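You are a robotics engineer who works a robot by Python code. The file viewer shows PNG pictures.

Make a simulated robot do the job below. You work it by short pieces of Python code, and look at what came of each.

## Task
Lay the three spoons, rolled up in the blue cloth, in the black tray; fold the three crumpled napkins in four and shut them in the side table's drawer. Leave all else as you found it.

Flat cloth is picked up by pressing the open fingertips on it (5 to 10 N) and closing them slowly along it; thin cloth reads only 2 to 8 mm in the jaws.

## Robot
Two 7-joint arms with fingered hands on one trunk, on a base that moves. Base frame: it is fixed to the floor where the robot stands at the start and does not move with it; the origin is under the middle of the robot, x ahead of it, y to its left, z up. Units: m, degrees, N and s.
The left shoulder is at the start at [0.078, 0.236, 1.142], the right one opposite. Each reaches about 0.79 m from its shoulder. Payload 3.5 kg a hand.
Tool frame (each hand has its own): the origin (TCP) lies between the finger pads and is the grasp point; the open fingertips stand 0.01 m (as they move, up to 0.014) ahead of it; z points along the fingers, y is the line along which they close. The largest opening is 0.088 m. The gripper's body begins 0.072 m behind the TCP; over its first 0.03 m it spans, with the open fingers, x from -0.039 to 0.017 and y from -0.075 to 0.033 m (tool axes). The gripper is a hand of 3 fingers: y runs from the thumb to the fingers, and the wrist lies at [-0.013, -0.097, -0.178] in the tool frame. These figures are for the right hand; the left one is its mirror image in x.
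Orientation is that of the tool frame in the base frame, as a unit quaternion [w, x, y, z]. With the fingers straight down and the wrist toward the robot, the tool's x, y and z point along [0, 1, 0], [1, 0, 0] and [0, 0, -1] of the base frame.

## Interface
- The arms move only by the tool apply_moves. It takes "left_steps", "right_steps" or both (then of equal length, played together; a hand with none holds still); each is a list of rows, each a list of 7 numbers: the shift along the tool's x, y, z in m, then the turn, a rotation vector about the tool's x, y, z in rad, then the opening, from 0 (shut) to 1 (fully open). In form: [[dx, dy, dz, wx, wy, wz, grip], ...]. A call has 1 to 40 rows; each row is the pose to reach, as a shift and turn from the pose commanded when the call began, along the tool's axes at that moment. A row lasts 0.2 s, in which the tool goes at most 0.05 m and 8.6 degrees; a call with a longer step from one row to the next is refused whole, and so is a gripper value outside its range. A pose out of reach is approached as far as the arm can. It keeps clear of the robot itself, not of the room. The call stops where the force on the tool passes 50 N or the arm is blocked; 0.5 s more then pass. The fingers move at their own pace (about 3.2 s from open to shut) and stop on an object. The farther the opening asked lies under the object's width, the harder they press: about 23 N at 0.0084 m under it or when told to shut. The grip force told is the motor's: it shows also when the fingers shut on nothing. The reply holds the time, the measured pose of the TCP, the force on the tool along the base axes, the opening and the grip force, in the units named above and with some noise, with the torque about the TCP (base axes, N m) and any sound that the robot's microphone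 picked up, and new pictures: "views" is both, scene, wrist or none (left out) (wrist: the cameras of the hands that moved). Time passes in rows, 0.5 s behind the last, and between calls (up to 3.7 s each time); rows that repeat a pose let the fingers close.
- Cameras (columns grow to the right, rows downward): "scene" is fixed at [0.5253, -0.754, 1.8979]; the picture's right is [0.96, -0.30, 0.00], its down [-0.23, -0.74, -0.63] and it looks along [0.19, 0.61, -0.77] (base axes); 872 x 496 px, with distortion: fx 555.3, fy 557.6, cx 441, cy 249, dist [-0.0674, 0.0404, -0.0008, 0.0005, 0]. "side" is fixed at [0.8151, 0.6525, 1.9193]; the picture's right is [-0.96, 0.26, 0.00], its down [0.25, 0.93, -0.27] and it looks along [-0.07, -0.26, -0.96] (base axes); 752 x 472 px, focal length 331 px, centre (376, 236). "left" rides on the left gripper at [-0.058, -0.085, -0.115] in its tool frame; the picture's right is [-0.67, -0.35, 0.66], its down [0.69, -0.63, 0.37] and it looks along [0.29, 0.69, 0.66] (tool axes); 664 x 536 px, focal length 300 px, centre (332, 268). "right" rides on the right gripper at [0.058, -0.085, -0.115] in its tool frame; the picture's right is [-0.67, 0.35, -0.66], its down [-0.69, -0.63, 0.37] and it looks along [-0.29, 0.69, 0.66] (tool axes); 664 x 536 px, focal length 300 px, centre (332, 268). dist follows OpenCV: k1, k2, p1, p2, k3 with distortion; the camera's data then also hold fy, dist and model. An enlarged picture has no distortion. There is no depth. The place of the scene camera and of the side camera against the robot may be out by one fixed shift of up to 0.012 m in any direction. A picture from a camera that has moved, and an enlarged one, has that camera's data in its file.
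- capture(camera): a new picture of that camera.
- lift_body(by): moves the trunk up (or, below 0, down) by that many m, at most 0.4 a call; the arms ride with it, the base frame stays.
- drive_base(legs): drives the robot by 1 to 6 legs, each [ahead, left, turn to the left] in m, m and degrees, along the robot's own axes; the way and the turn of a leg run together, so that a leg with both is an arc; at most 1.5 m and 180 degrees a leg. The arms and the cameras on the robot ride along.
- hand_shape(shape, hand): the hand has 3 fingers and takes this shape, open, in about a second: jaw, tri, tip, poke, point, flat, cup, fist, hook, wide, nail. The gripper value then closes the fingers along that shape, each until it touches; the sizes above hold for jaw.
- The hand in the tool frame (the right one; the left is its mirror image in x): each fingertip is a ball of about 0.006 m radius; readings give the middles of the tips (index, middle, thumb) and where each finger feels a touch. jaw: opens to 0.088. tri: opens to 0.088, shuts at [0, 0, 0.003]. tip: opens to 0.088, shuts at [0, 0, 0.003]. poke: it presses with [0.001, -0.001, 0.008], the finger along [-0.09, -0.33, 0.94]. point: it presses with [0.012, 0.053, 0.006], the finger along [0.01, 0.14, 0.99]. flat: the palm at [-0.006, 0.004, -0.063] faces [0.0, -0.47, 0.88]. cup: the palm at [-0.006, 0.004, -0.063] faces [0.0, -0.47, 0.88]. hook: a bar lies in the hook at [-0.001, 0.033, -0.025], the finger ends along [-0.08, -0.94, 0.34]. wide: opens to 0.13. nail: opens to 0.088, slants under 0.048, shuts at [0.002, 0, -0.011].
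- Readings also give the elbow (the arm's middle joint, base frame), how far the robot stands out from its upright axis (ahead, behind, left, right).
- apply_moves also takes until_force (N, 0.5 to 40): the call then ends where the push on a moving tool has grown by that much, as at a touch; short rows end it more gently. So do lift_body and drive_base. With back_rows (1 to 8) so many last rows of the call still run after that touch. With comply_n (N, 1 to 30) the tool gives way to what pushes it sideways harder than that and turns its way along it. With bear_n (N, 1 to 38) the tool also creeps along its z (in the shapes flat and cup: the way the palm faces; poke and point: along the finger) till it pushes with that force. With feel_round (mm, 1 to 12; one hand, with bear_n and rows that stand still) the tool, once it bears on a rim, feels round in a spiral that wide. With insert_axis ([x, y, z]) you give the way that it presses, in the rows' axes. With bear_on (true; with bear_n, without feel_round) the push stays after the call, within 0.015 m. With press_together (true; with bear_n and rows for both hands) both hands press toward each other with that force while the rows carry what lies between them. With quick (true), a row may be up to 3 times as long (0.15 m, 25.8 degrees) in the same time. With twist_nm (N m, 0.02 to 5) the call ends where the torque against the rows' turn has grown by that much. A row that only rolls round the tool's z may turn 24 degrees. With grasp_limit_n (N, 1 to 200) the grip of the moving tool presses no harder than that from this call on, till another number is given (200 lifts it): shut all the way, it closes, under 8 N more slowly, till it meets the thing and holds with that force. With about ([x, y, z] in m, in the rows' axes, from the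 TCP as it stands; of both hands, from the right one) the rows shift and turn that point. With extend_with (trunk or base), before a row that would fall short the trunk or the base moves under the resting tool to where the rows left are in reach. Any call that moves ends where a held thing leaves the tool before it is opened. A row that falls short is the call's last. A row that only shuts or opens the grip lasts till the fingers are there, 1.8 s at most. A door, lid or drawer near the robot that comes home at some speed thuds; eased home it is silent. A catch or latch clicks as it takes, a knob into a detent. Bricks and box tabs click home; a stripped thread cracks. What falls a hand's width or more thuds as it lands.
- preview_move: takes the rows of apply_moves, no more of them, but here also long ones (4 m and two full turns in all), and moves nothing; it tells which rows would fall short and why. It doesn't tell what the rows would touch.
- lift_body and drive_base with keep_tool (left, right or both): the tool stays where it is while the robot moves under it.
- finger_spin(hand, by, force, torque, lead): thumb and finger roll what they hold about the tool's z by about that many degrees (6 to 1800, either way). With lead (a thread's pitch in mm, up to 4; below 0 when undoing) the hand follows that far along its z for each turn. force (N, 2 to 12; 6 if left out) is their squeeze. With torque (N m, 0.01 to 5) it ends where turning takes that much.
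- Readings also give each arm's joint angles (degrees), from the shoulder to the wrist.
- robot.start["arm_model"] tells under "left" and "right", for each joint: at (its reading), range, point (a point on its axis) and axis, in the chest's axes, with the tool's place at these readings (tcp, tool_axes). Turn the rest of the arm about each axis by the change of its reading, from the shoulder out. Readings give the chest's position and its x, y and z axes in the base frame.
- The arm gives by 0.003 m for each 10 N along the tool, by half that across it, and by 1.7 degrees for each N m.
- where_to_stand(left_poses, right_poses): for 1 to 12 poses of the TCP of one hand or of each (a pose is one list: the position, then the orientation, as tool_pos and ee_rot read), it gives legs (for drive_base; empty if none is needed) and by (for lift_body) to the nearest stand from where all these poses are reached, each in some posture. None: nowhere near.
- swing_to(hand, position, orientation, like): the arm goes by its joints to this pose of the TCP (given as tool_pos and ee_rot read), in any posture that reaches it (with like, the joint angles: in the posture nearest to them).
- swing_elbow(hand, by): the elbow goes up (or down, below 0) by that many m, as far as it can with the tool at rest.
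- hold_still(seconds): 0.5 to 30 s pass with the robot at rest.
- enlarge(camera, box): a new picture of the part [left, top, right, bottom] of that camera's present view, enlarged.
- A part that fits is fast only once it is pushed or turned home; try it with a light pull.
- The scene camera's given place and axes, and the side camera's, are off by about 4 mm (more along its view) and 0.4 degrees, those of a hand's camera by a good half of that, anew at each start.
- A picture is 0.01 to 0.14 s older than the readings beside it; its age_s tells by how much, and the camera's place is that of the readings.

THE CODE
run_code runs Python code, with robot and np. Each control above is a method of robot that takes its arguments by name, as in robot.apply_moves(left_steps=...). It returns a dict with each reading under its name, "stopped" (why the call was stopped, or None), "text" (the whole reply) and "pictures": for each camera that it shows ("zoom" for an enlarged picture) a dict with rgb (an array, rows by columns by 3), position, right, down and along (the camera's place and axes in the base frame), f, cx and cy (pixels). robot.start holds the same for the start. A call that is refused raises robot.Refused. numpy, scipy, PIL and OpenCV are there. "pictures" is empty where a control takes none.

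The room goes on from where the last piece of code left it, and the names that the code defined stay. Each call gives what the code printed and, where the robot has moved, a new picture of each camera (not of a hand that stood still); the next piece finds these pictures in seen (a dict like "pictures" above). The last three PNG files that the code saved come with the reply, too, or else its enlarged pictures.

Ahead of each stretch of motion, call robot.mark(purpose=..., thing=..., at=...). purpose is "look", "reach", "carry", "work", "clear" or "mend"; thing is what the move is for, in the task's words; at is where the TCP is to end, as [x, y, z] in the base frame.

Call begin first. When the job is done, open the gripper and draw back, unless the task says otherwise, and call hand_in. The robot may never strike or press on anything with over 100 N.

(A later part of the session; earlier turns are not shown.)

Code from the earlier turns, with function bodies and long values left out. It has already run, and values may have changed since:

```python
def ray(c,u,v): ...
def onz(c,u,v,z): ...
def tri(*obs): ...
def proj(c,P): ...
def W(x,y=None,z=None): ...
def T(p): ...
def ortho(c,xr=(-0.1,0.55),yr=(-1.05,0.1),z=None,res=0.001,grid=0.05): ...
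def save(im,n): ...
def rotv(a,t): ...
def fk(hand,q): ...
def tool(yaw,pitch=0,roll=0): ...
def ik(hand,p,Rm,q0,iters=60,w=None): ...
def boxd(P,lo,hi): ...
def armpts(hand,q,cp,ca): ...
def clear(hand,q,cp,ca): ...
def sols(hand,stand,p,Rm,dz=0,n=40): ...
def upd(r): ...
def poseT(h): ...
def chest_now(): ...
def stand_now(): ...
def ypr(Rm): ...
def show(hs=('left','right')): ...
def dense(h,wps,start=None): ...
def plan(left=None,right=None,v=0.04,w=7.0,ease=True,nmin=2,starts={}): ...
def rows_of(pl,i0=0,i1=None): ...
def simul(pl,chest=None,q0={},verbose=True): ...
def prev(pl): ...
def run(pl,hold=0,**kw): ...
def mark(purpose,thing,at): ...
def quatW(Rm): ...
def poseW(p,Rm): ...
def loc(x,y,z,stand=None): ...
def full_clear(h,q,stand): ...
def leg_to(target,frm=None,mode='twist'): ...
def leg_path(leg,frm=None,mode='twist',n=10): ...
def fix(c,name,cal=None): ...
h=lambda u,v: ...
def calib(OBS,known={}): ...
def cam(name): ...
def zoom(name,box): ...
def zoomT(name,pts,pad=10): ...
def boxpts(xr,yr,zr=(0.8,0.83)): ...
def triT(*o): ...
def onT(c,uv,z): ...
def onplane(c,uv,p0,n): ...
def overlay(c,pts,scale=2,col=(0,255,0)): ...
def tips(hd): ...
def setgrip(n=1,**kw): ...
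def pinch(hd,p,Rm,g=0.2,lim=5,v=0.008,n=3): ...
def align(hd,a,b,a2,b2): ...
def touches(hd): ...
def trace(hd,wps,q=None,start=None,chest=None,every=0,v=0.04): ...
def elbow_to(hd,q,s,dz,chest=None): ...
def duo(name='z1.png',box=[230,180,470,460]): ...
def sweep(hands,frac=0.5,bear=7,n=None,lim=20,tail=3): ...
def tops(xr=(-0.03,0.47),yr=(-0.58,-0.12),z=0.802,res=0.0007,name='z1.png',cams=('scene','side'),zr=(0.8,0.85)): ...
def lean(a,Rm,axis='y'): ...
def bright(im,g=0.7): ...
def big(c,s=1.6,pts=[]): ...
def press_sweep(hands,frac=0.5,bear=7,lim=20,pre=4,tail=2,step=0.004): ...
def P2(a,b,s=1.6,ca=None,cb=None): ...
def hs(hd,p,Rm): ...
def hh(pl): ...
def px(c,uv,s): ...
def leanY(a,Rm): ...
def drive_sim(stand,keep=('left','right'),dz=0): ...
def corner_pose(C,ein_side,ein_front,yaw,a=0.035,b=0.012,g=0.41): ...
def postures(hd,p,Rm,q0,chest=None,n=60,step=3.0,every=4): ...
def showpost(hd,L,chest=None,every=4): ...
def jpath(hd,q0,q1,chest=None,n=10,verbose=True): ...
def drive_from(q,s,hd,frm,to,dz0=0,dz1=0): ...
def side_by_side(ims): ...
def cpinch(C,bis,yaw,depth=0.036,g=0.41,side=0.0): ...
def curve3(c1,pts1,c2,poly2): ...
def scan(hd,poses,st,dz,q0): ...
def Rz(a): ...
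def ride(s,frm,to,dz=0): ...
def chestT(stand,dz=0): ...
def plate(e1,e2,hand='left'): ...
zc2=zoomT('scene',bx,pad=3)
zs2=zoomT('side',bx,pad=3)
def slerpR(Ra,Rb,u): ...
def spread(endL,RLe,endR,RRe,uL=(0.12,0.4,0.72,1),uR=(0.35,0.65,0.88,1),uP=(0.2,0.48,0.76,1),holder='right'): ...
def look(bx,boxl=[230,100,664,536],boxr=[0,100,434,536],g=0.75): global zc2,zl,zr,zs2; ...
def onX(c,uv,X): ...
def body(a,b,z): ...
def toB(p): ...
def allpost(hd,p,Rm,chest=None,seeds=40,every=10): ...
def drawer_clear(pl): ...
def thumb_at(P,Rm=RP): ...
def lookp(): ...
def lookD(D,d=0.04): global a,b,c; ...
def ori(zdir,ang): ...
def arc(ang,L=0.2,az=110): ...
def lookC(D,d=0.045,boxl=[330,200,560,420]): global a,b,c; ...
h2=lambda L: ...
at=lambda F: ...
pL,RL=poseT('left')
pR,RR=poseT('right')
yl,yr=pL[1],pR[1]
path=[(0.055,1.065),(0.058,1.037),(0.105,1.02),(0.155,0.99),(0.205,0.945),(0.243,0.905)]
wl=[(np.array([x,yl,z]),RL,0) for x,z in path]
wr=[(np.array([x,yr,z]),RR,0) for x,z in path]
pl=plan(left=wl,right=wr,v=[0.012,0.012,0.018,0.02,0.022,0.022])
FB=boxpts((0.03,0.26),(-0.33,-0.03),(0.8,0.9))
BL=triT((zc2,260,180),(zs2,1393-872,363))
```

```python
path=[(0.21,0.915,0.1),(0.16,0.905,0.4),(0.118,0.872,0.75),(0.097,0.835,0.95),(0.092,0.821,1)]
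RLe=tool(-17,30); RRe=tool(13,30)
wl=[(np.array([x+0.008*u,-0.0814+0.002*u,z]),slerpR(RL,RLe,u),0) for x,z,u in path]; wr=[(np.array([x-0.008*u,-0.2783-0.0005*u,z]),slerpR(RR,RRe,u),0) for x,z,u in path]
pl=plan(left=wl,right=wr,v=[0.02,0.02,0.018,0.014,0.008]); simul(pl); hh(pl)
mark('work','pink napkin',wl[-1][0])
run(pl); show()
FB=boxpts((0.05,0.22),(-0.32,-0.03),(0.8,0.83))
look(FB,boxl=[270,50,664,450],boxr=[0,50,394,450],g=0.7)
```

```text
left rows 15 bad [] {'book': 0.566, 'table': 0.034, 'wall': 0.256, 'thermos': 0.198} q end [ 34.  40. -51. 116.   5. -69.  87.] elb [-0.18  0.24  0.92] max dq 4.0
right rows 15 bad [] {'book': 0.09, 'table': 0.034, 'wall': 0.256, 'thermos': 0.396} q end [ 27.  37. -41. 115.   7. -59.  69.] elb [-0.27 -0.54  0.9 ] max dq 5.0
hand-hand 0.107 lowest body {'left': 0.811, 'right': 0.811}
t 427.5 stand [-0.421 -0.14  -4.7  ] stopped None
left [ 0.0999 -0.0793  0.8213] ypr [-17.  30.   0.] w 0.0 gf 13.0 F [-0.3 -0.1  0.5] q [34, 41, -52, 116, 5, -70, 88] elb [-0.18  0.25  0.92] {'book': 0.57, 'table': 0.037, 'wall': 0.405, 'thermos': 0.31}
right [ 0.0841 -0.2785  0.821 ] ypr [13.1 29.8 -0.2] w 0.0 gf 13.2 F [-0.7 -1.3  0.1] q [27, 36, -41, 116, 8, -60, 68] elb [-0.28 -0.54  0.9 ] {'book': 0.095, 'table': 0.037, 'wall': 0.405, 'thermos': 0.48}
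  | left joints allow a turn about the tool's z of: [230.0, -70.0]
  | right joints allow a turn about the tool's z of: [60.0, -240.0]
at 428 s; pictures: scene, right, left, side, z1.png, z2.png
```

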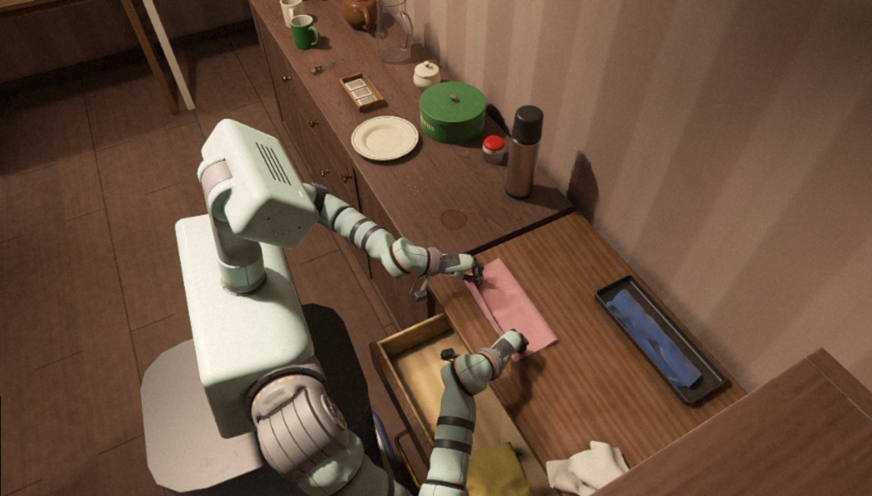

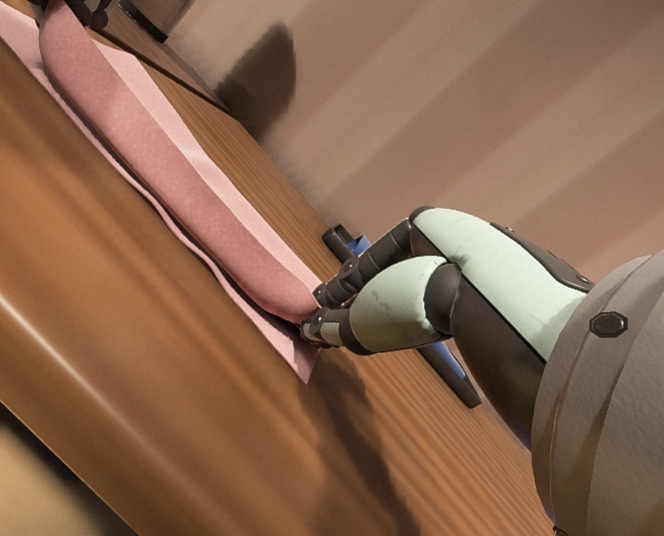

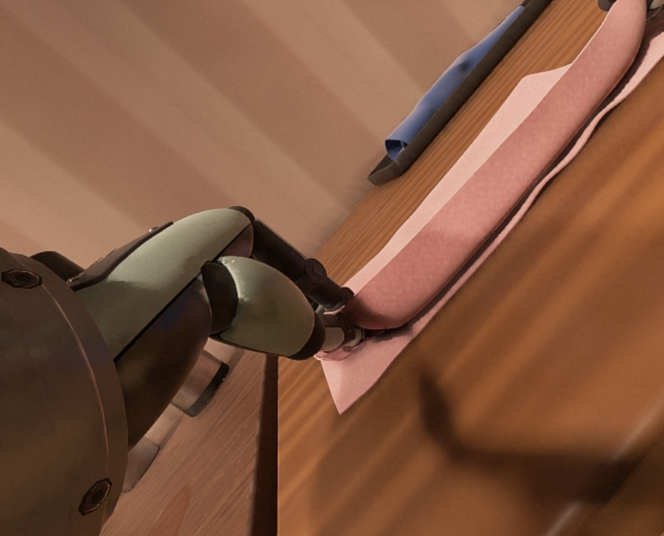

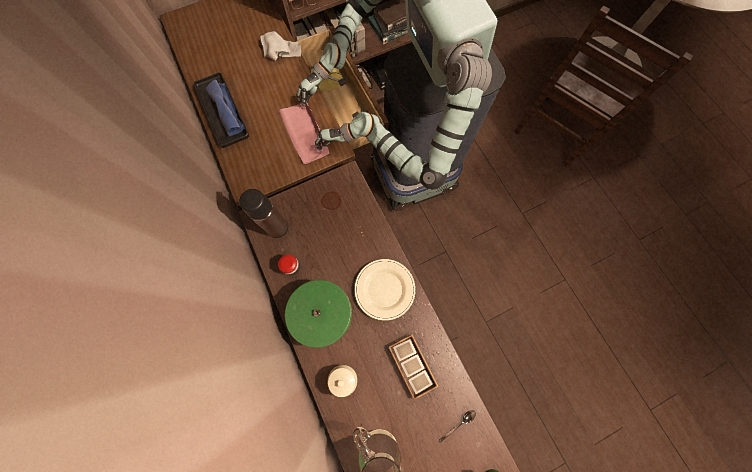

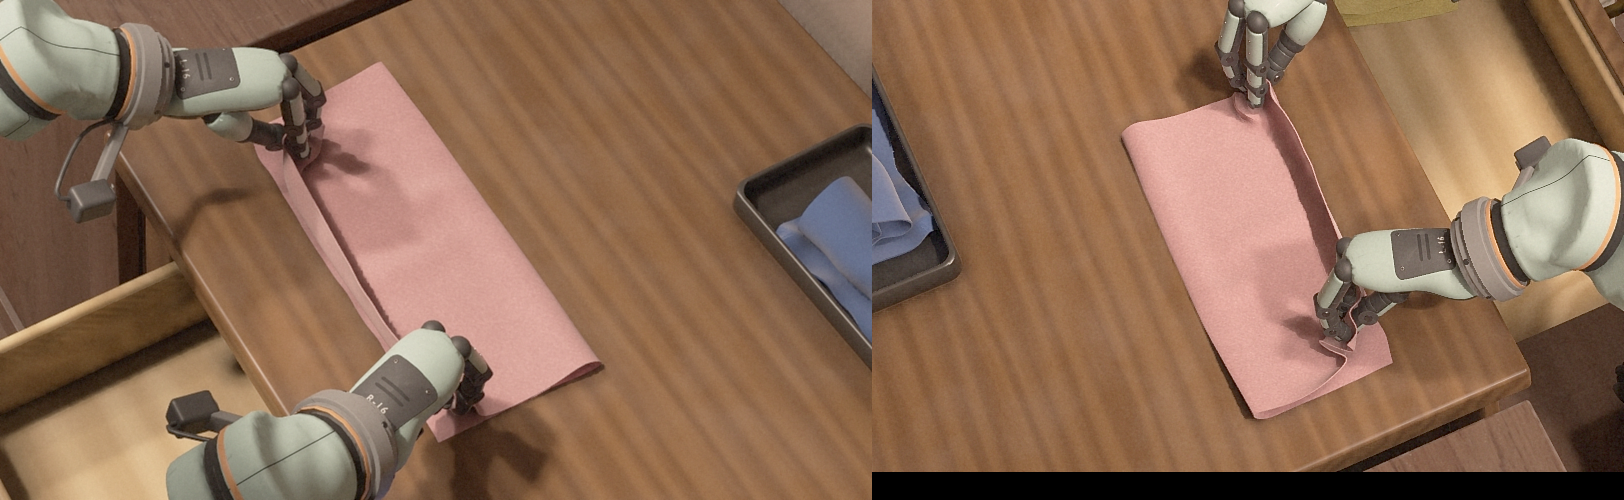

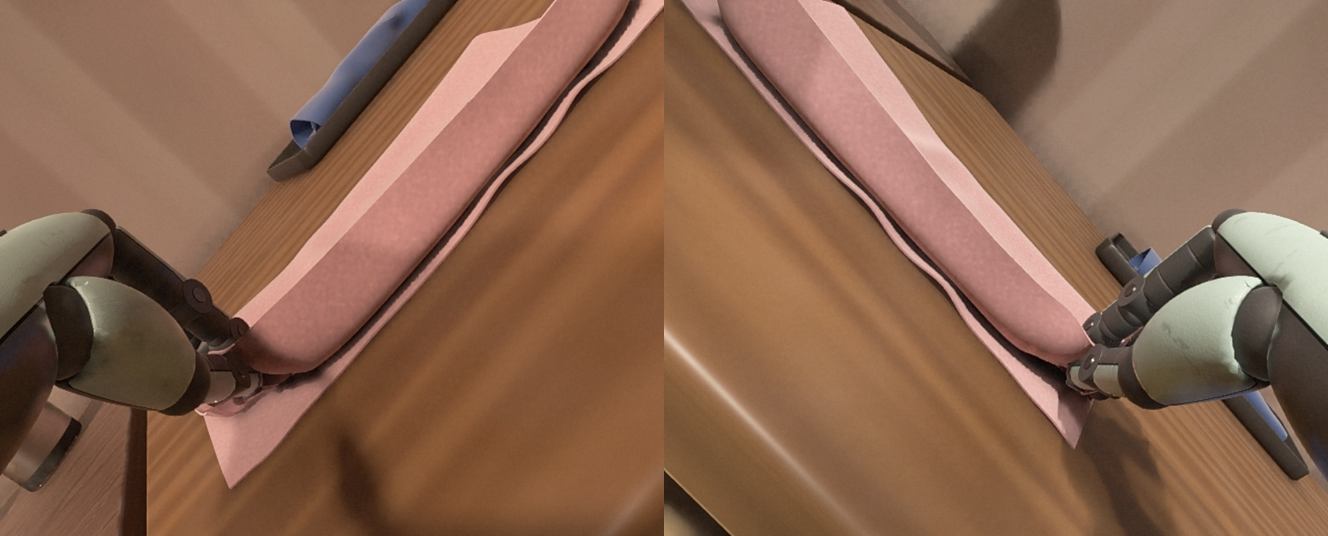

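```python
print('fold L',triT((zc2,381,62),(zs2,1256-872,416))); print('fold R',triT((zc2,604,367),(zs2,1123-872,133)))
print('BL',onT(zs2,(1392-872,363),0.801),'BR',onT(zc2,(440,442),0.801))
print(curve3(zc2,[(300,175),(330,235),(360,285),(385,330)],zs2,[(398,88),(420,130),(440,175),(460,215),(470,240)]).round(3))
```

```text
fold L (array([ 0.1855, -0.0429,  0.812 ]), [0.0001, 0.0001])
fold R (array([ 0.1833, -0.3022,  0.8031]), [0.0007, 0.0007])
BL [ 0.0834 -0.045   0.801 ] BR [ 0.0692 -0.2967  0.801 ]
[[ 0.078 -0.118  0.847]
 [ 0.077 -0.155  0.828]
 [ 0.076 -0.192  0.824]
 [ 0.074 -0.225  0.82 ]]
at 428 s; pictures: none, as the robot has not moved
```

```python
HB=boxpts((0.07,0.2),(-0.11,-0.03),(0.8,0.84)); c=zoomT('side',HB,pad=0); a=zoomT('scene',HB,pad=0)
save(side_by_side([bright(a['rgb'],0.7),bright(c['rgb'],0.7)]),'z1.png')
HB=boxpts((0.06,0.2),(-0.32,-0.25),(0.8,0.84)); c2=zoomT('side',HB,pad=0); a2=zoomT('scene',HB,pad=0)
save(side_by_side([bright(a2['rgb'],0.7),bright(c2['rgb'],0.7)]),'z2.png')
```

```text
at 428 s; pictures: z1.png, z2.png
```

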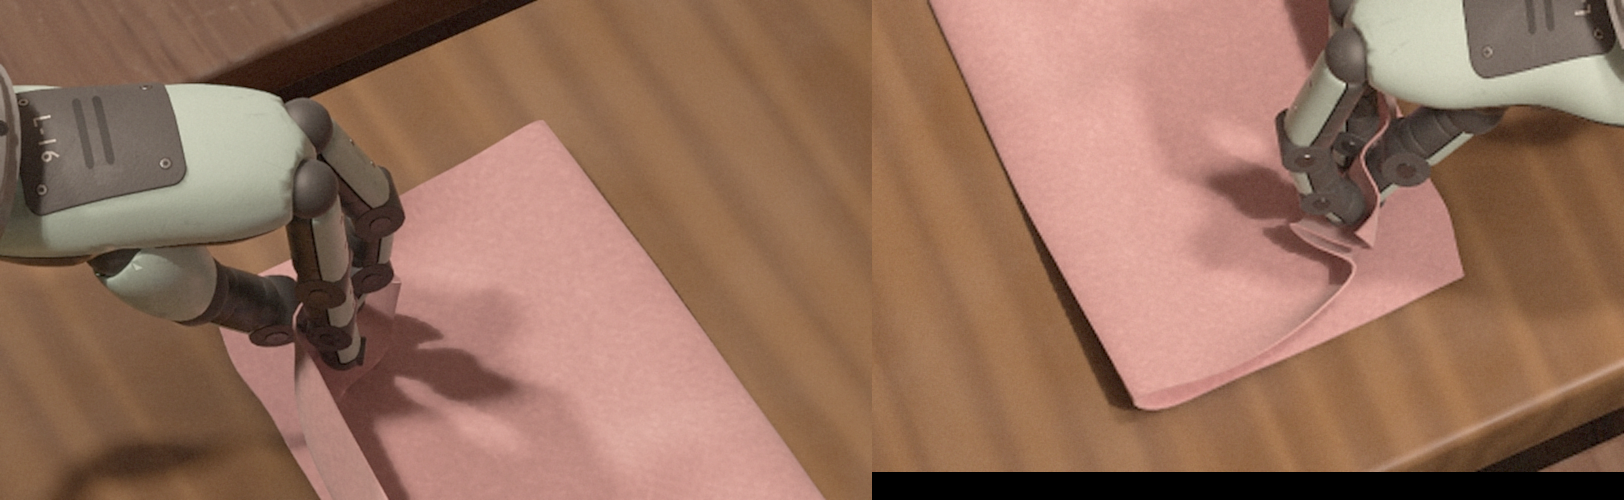

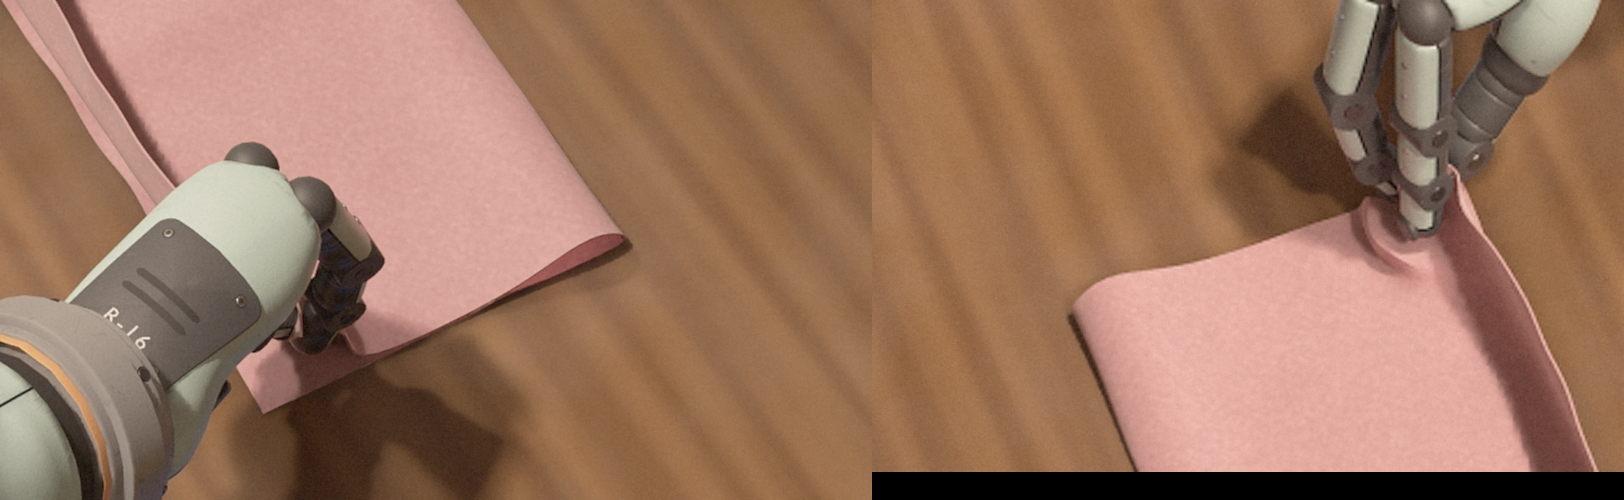

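```python
pL,RL=poseT('left'); pR,RR=poseT('right')
path=[(0.06,0.868),(0.115,0.897),(0.15,0.895)]
hl,hr=0.083,0.069
wl=[(np.array([hl+x,pL[1],z]),RL,0) for x,z in path]; wr=[(np.array([hr+x,pR[1],z]),RR,0) for x,z in path]
pl=plan(left=wl,right=wr,v=0.022); simul(pl); hh(pl)
mark('mend','pink napkin',wl[-1][0])
run(pl)
path=[(0.112,0.878),(0.078,0.853),(0.046,0.833),(0.03,0.824)]
wl=[(np.array([hl+x,pL[1],z]),RL,0) for x,z in path]; wr=[(np.array([hr+x-0.002,pR[1],z]),RR,0) for x,z in path]
pl=plan(left=wl,right=wr,v=[0.018,0.018,0.014,0.008]); simul(pl)
mark('work','pink napkin',wl[-1][0])
run(pl); show()
look(FB,boxl=[270,50,664,450],boxr=[0,50,394,450],g=0.7)
```

```text
left rows 9 bad [] {'book': 0.569, 'table': 0.034, 'wall': 0.27, 'thermos': 0.203} q end [ 55.  41. -49.  95.  23. -58.  76.] elb [-0.1   0.22  0.99] max dq 5.0
right rows 9 bad [] {'book': 0.095, 'table': 0.034, 'wall': 0.285, 'thermos': 0.407} q end [ 51.  34. -40.  92.  26. -54.  59.] elb [-0.16 -0.51  0.96] max dq 5.0
hand-hand 0.112 lowest body {'left': 0.811, 'right': 0.811}
left rows 12 bad [] {'book': 0.569, 'table': 0.037, 'wall': 0.269, 'thermos': 0.203} q end [ 36.  40. -50. 114.   6. -68.  86.] elb [-0.17  0.24  0.92] max dq 3.0
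right rows 12 bad [] {'book': 0.098, 'table': 0.037, 'wall': 0.285, 'thermos': 0.407} q end [ 29.  36. -41. 113.   9. -58.  67.] elb [-0.26 -0.54  0.9 ] max dq 3.0
t 433.5 stand [-0.421 -0.14  -4.7  ] stopped None
left [ 0.1119 -0.08    0.824 ] ypr [-17.  30.   0.] w 0.0 gf 13.3 F [-0.5  0.5 -1.2] q [36, 40, -50, 115, 6, -68, 86] elb [-0.17  0.24  0.92] {'book': 0.569, 'table': 0.04, 'wall': 0.394, 'thermos': 0.3}
right [ 0.0963 -0.2779  0.8238] ypr [13.2 29.7 -0.3] w 0.0 gf 13.3 F [-0.9 -3.3 -1. ] q [29, 36, -41, 114, 9, -59, 68] elb [-0.26 -0.54  0.9 ] {'book': 0.097, 'table': 0.04, 'wall': 0.407, 'thermos': 0.472}
  | left joints allow a turn about the tool's z of: [240.0, -70.0]
  | right joints allow a turn about the tool's z of: [60.0, -240.0]
at 434 s; pictures: scene, right, left, side, z1.png, z2.png
```

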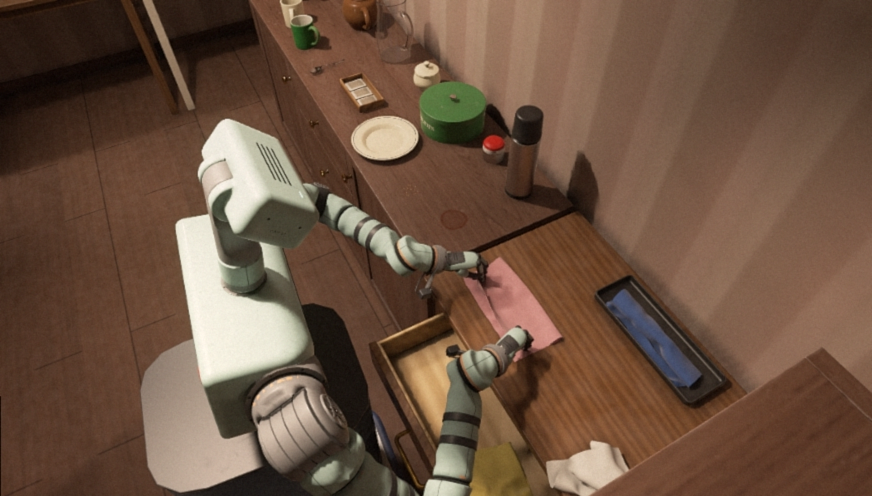

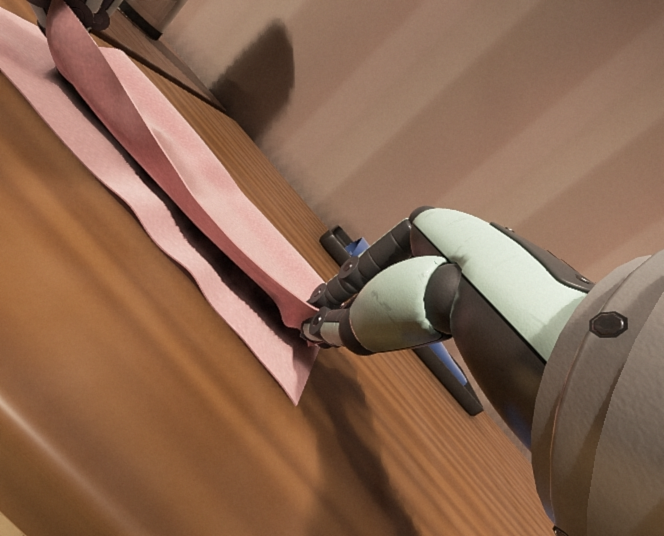

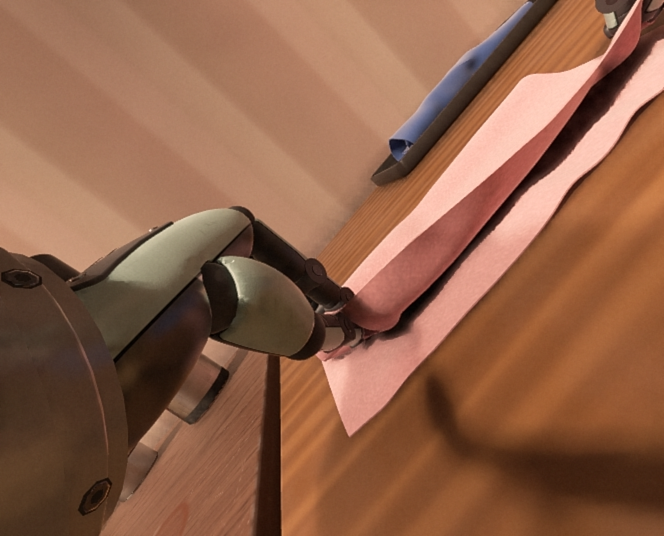

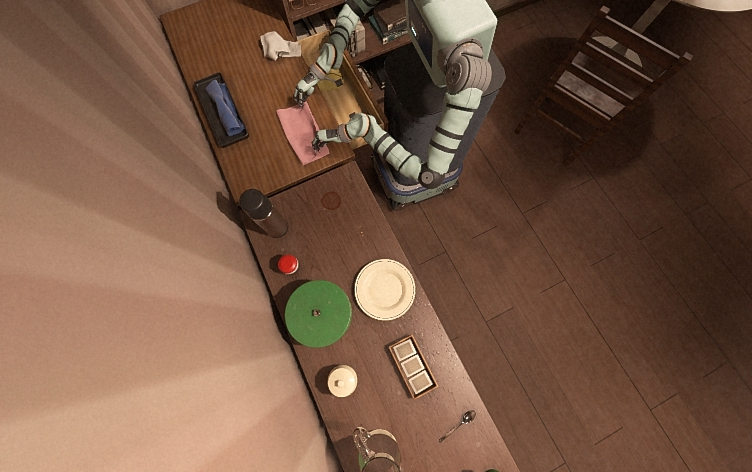

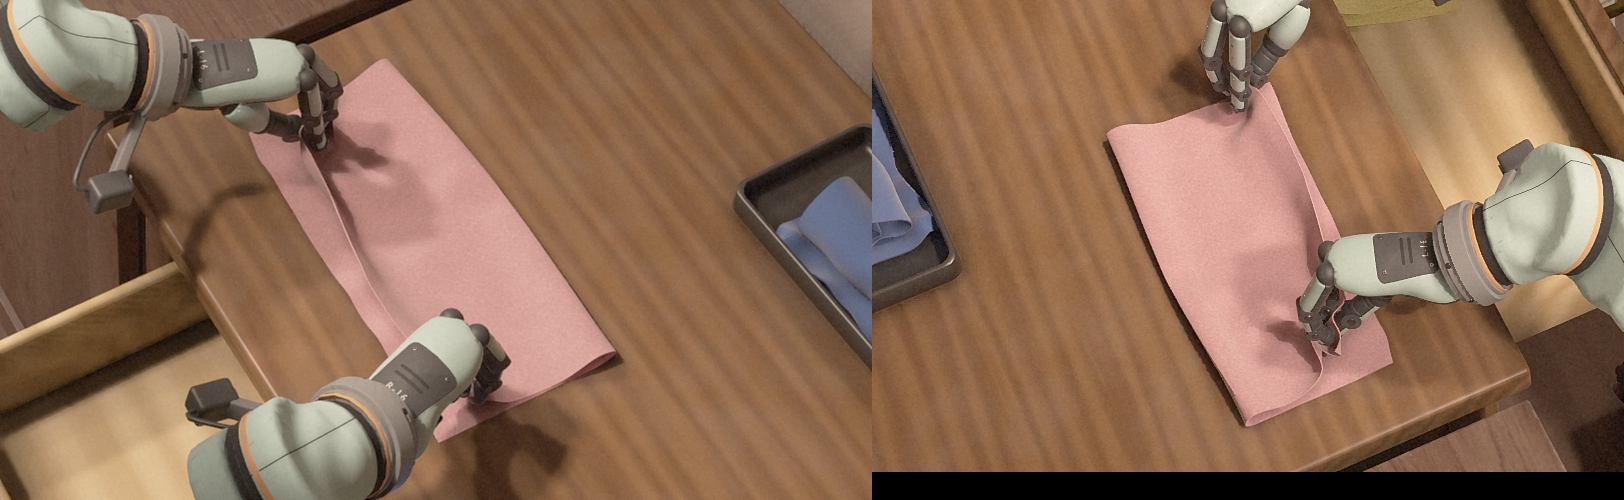

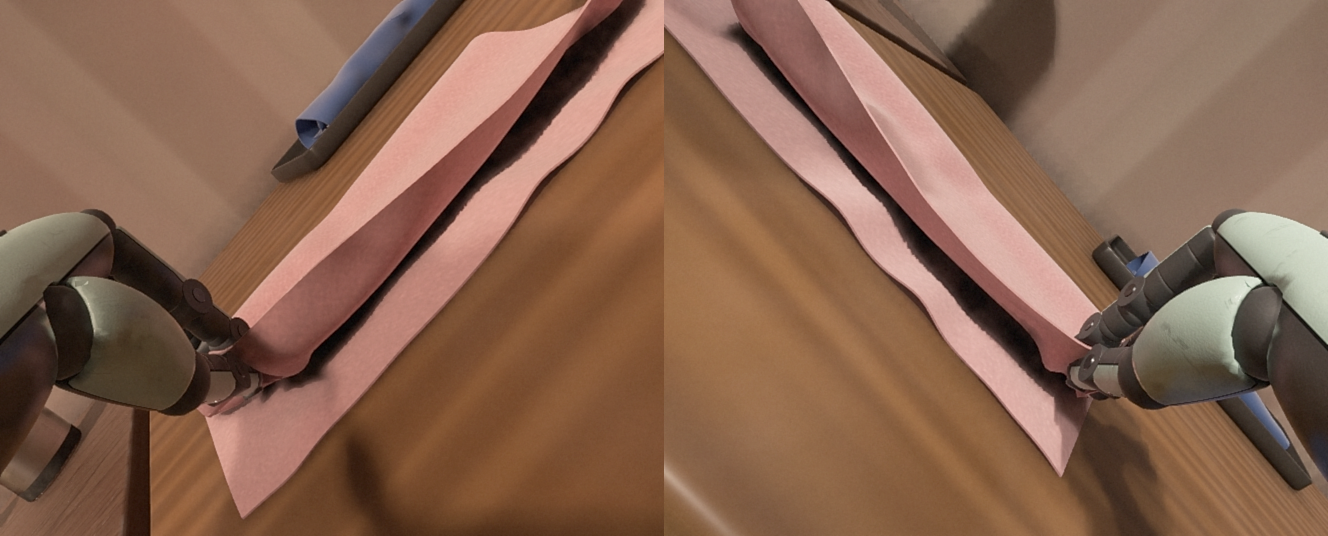

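```python
print('fold L',triT((zc2,386,58),(zs2,1246-872,425))); print('fold R',triT((zc2,615,352),(zs2,1108-872,134)))
print([onT(zs2,(u-872,v),0.806).round(3) for u,v in [(1210,360),(1170,285),(1140,215)]])
print('BL',onT(zs2,(1392-872,363),0.801),'BR',onT(zc2,(438,442),0.801))
HB=boxpts((0.07,0.2),(-0.11,-0.03),(0.8,0.84)); c=zoomT('side',HB,pad=0); a=zoomT('scene',HB,pad=0)
save(side_by_side([bright(a['rgb'],0.7),bright(c['rgb'],0.7)]),'z1.png')
```

```text
fold L (array([ 0.193 , -0.0404,  0.8095]), [0.0013, 0.0013])
fold R (array([ 0.1928, -0.2999,  0.8102]), [0.0002, 0.0002])
[array([ 0.197, -0.101,  0.806]), array([ 0.2  , -0.168,  0.806]), array([ 0.197, -0.23 ,  0.806])]
BL [ 0.0834 -0.045   0.801 ] BR [ 0.0681 -0.2961  0.801 ]
at 434 s; pictures: z1.png
```

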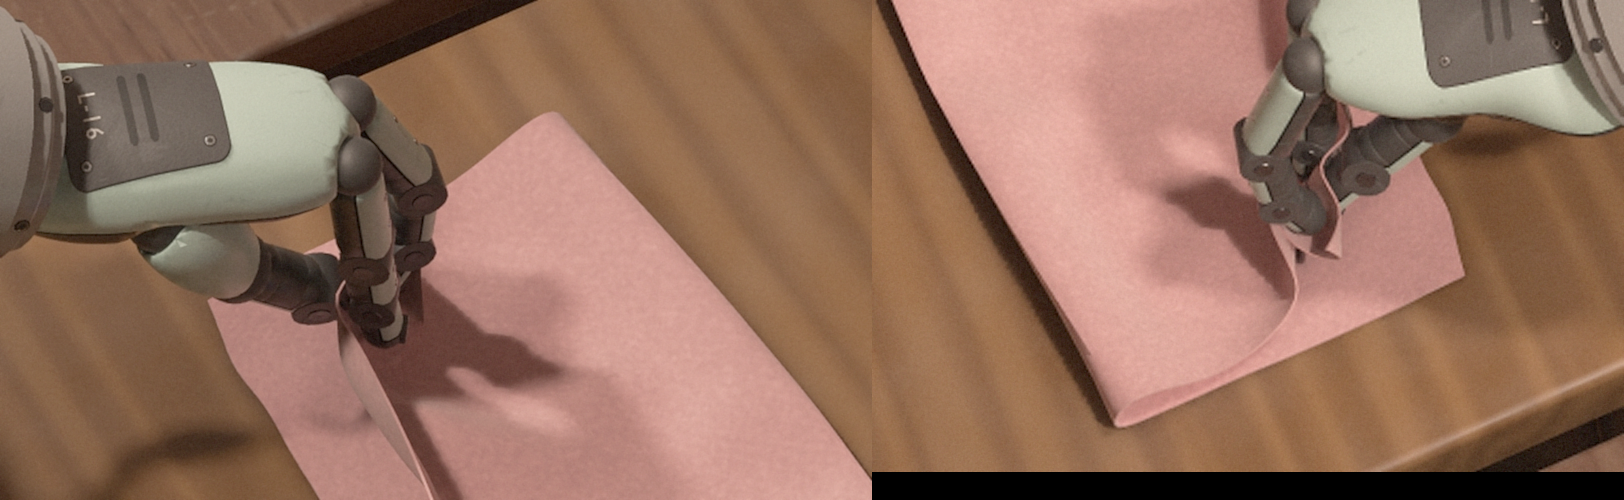

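```python
pL,RL=poseT('left'); pR,RR=poseT('right')
pl=plan(left=[(np.array([0.103,-0.0785,0.828]),tool(-15,40),0)],right=[(np.array([0.085,-0.278,0.827]),tool(13,40),0)],v=0.006,w=4); simul(pl); hh(pl)
run(pl)
pL,RL=poseT('left'); pR,RR=poseT('right')
mark('clear','pink napkin',pL+[-0.02,0,0.01])
pl=plan(left=[(pL+[-0.002,0,0.005],RL,0.25),(pL+[-0.022,0.008,0.009],RL,0.32)],right=[(pR+[-0.002,0,0.005],RR,0.25),(pR+[-0.022,-0.006,0.009],RR,0.32)],v=[0.0012,0.008]); hh(pl)
run(pl); show()
look(FB,boxl=[270,50,664,450],boxr=[0,50,394,450],g=0.7)
```

```text
left rows 5 bad [] {'book': 0.566, 'table': 0.028, 'wall': 0.391, 'thermos': 0.299} q end [ 30.  38. -51. 114. -14. -65.  93.] elb [-0.2   0.24  0.9 ] max dq 6.0
right rows 5 bad [] {'book': 0.097, 'table': 0.027, 'wall': 0.407, 'thermos': 0.471} q end [ 22.  34. -39. 114. -11. -47.  71.] elb [-0.3  -0.53  0.88] max dq 6.0
hand-hand 0.11 lowest body {'left': 0.811, 'right': 0.81}
hand-hand 0.111 lowest body {'left': 0.811, 'right': 0.81}
t 437.8 stand [-0.421 -0.14  -4.7  ] stopped None
left [ 0.0808 -0.0703  0.8364] ypr [-15.1  39.8   0.2] w 0.0281 gf 0.0 F [-3.2 -0.3 -2.7] q [27, 40, -50, 121, -13, -68, 92] elb [-0.22  0.25  0.9 ] {'book': 0.575, 'table': 0.039, 'wall': 0.435, 'thermos': 0.331}
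right [ 0.0634 -0.2843  0.8367] ypr [12.8 40.1  0. ] w 0.0288 gf 0.1 F [-0.5 -2.5 -1.5] q [18, 36, -38, 120, -10, -50, 71] elb [-0.32 -0.54  0.88] {'book': 0.095, 'table': 0.041, 'wall': 0.405, 'thermos': 0.506}
  | left joints allow a turn about the tool's z of: [220.0, -70.0]
  | right joints allow a turn about the tool's z of: [60.0, -230.0]
at 438 s; pictures: scene, right, left, side, z1.png, z2.png
```

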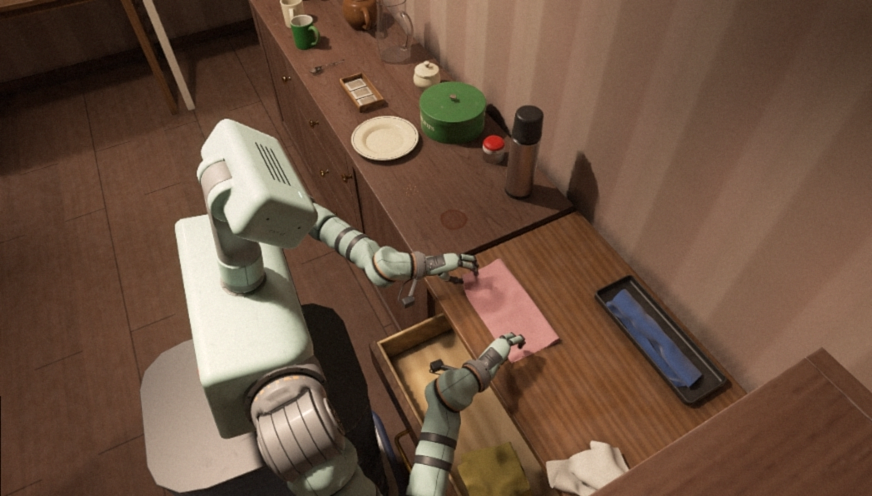

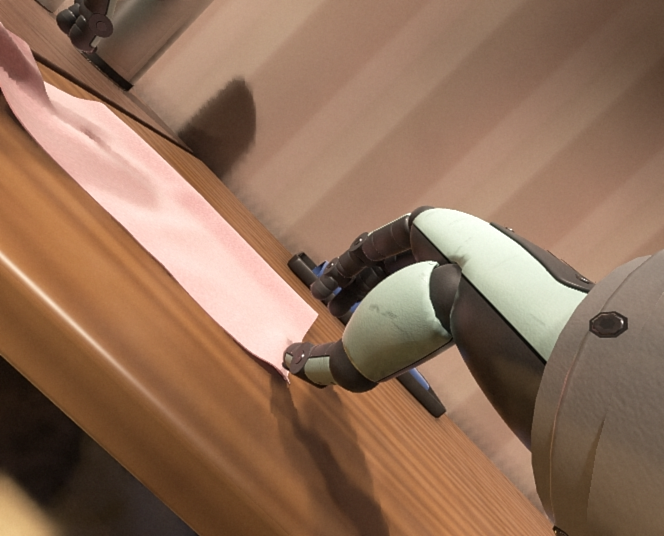

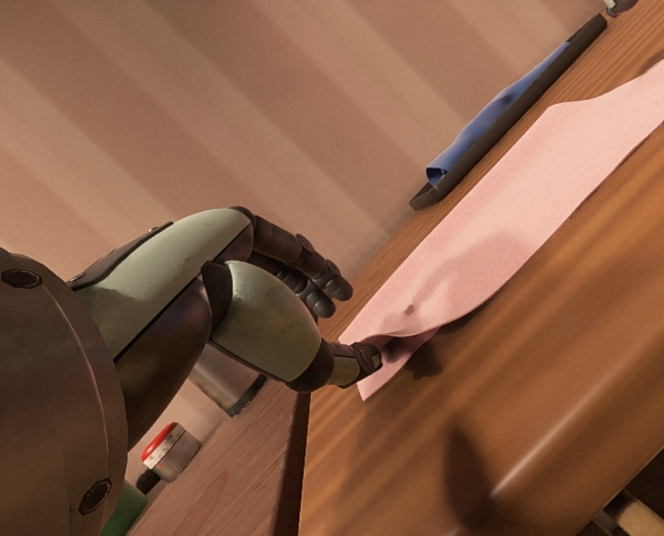

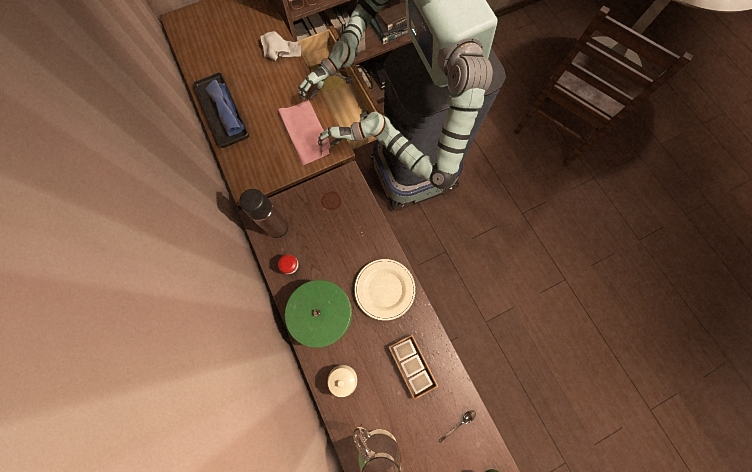

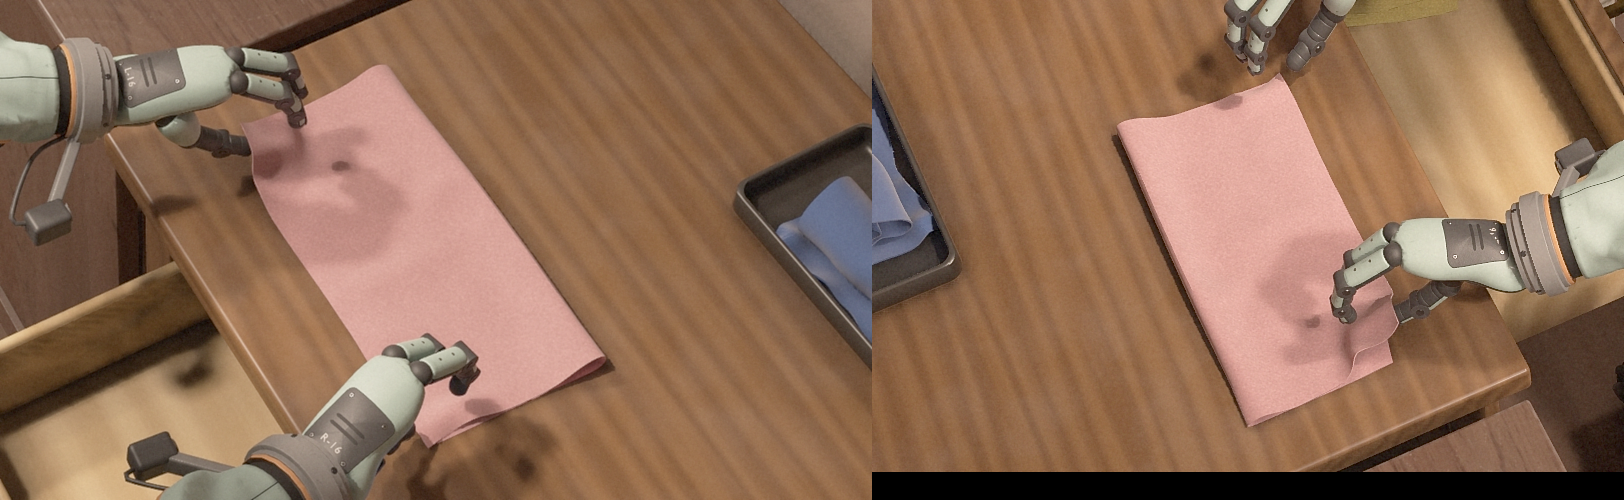

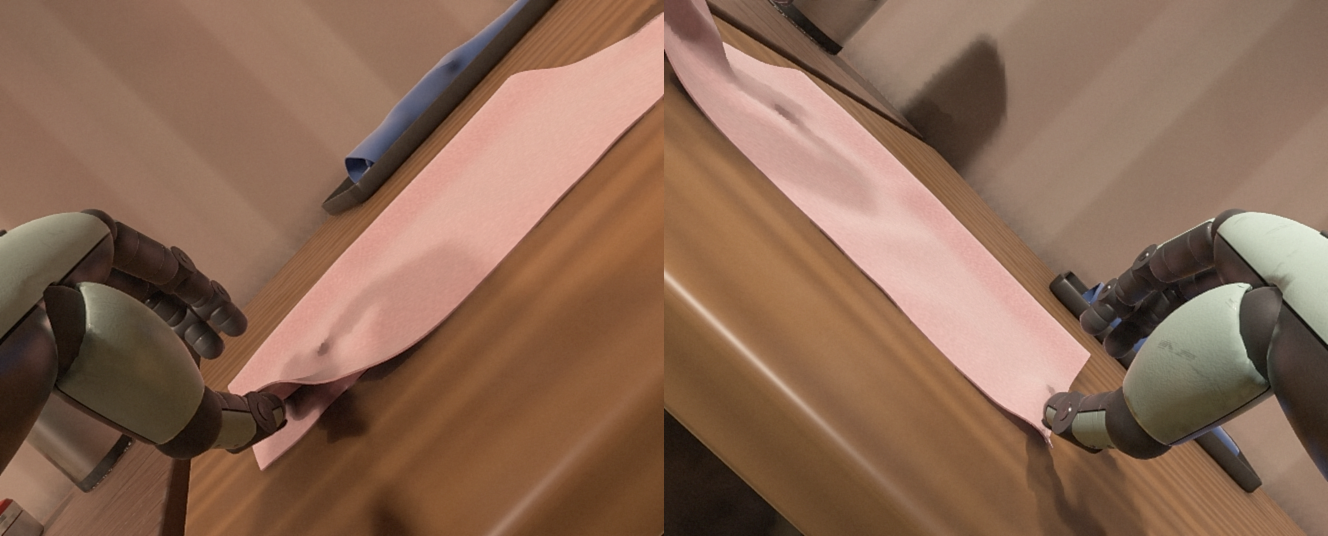

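```python
pL,RL=poseT('left'); pR,RR=poseT('right')
PC=np.array([0.130,-0.1715,0.8138]); RC=tool(88,0)
wl=[(pL+[-0.022,0.006,-0.002],RL,0.32),(pL+[-0.032,0.03,0.03],tool(-18,40),0.32),(np.array([0.05,0.0,0.90]),tool(-25,35),0.32),(np.array([0.05,0.01,0.91]),tool(-28,33),0.32)]
wr=[(pR+[-0.004,0,0.02],tool(15,36),0.38),(np.array([0.085,-0.25,0.875]),tool(32,24),0.45),(np.array([0.12,-0.195,0.87]),tool(65,8),0.52),(PC+[0,0,0.035],RC,0.54)]
pl=plan(left=wl,right=wr,v=[0.012,0.03,0.04,0.03]); simul(pl); hh(pl); drawer_clear(pl)
```

```text
left rows 16 bad [] {'book': 0.575, 'table': 0.035, 'wall': 0.432, 'thermos': 0.312} q end [ 29.  73. -43. 137.  10. -51.  88.] elb [-0.22  0.36  1.04] max dq 3.0
right rows 16 bad [] {'book': 0.054, 'table': 0.038, 'wall': 0.285, 'thermos': 0.337} q end [ 80.  29. -70.  63. 126. -68. -35.] elb [-0.08 -0.45  1.07] max dq 14.0
hand-hand 0.125 lowest body {'left': 0.817, 'right': 0.819}
drawer/table clearance {'left': 0.017, 'right': 0.019}
at 438 s; pictures: none, as the robot has not moved
```

```python
mark('reach','pink napkin',wr[-1][0])
run(pl); show()
o=tops(xr=(0.02,0.24),yr=(-0.34,0.0),res=0.0005,name='z1.png')
```

```text
t 442.0 stand [-0.421 -0.14  -4.7  ] stopped None
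left [0.0503 0.011  0.9095] ypr [-27.9  33.2  -0.1] w 0.0281 gf 0.0 F [-2.2  0.6 -3.1] q [28, 74, -42, 138, 10, -51, 89] elb [-0.23  0.36  1.04] {'book': 0.689, 'table': 0.122, 'wall': 0.454, 'thermos': 0.314}
right [ 0.1302 -0.1712  0.8479] ypr [87.9  0.1  0.3] w 0.0461 gf 0.1 F [-0.8 -0.9 -1.7] q [78, 29, -66, 65, 123, -70, -33] elb [-0.08 -0.45  1.06] {'book': 0.186, 'table': 0.091, 'wall': 0.287, 'thermos': 0.338}
  | left joints allow a turn about the tool's z of: [280.0, -100.0]
  | right joints allow a turn about the tool's z of: [170.0, -30.0]
at 442 s; pictures: scene, right, left, side, z1.png
```

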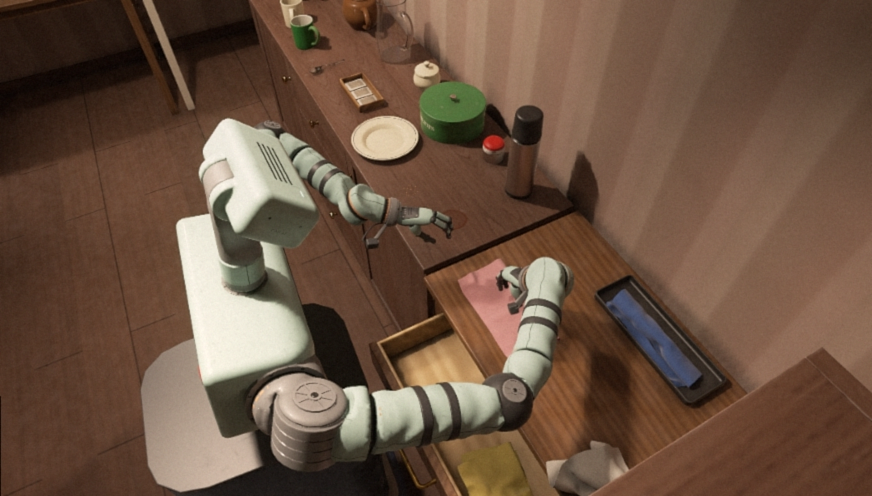

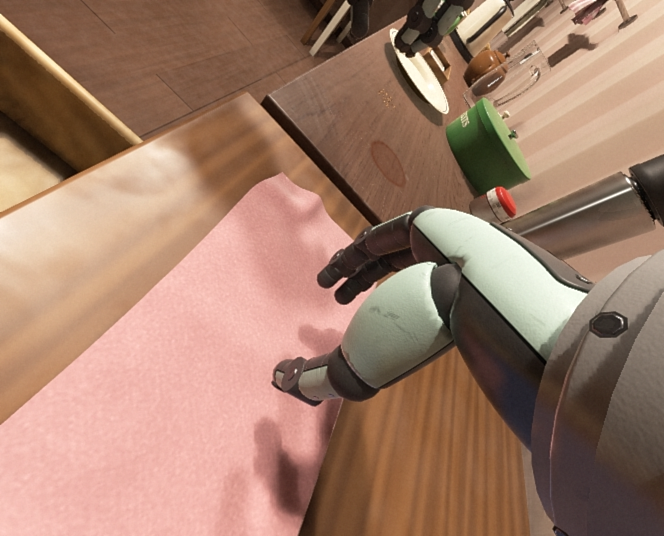

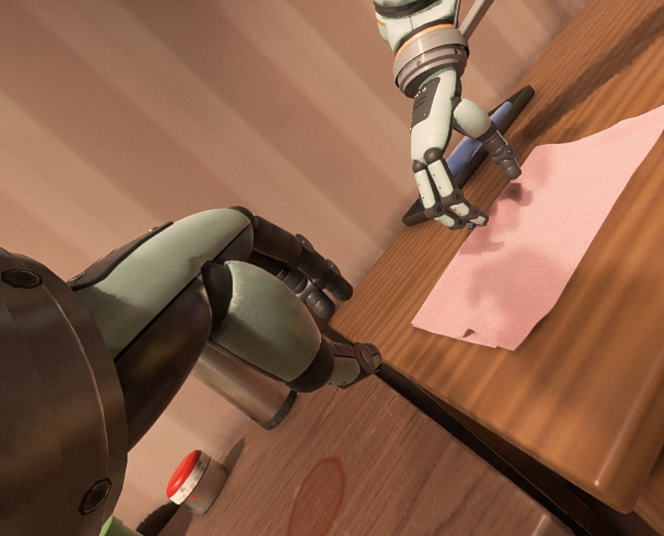

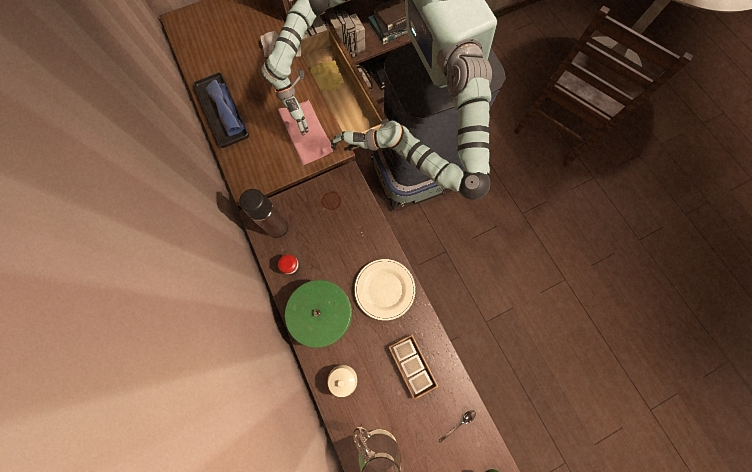

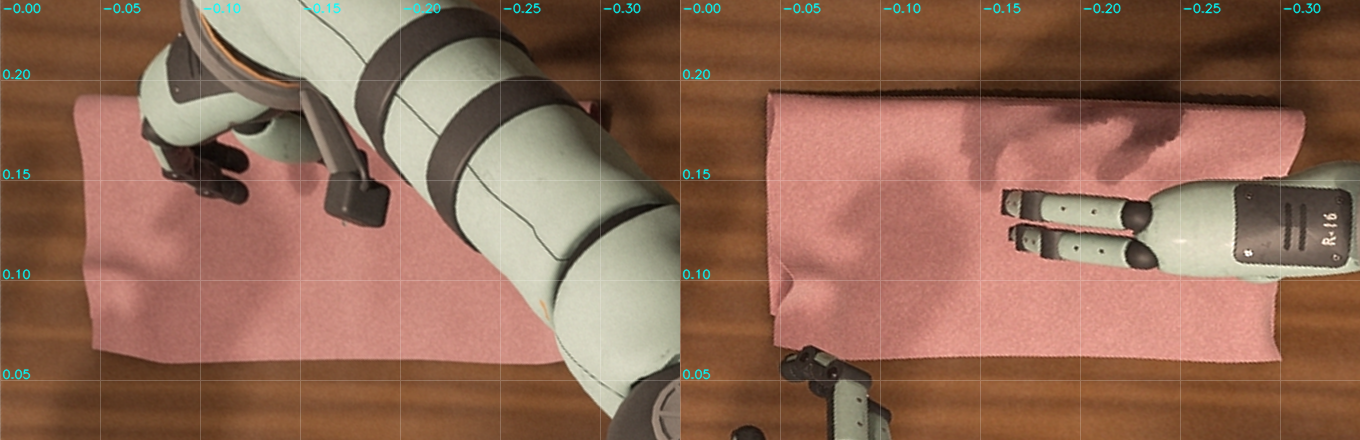

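```python
PC=np.array([0.128,-0.171,0.8138]); RC=tool(88.5,0)
pl=plan(right=[(PC+[0,0,0.012],RC,0.54),(PC,RC,0.54)],v=[0.015,0.008])
mark('reach','pink napkin',PC)
run(pl)
mark('work','pink napkin',PC)
press_sweep(['right'],0.0,bear=9,lim=15); show(('right',))
p,Rm=poseT('right')
pl=plan(right=[(np.array([p[0],p[1],0.87]),Rm,0)],v=0.012)
mark('carry','pink napkin',[p[0],p[1],0.95])
run(pl); show(('right',))
look(boxpts((0.04,0.22),(-0.28,-0.06),(0.8,0.87)),boxl=[380,100,664,380],boxr=[0,120,440,536])
```

```text
[('right', array([ 0.1279, -0.1712,  0.8108]), [0.3, -2.9, 13.0])]
t 449.0 stand [-0.421 -0.14  -4.7  ] stopped None
right [ 0.1277 -0.1693  0.8097] ypr [88.3  0.2 -0.1] w 0.0072 gf 15.4 F [2.2 1.2 9.2] q [75, 26, -66, 61, 120, -68, -38] elb [-0.09 -0.44  1.04] {'book': 0.196, 'table': 0.053, 'wall': 0.289, 'thermos': 0.337}
  | right joints allow a turn about the tool's z of: [170.0, -30.0]
t 450.7 stand [-0.421 -0.14  -4.7  ] stopped None
right [ 0.128  -0.1709  0.8646] ypr [88.4 -0.2 -0.1] w 0.005 gf 14.6 F [-0.8 -0.5 -1.6] q [79, 30, -65, 67, 122, -72, -30] elb [-0.08 -0.45  1.07] {'book': 0.182, 'table': 0.108, 'wall': 0.29, 'thermos': 0.338}
  | right joints allow a turn about the tool's z of: [150.0, -40.0]
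at 451 s; pictures: scene, right, side, z1.png, z2.png
```

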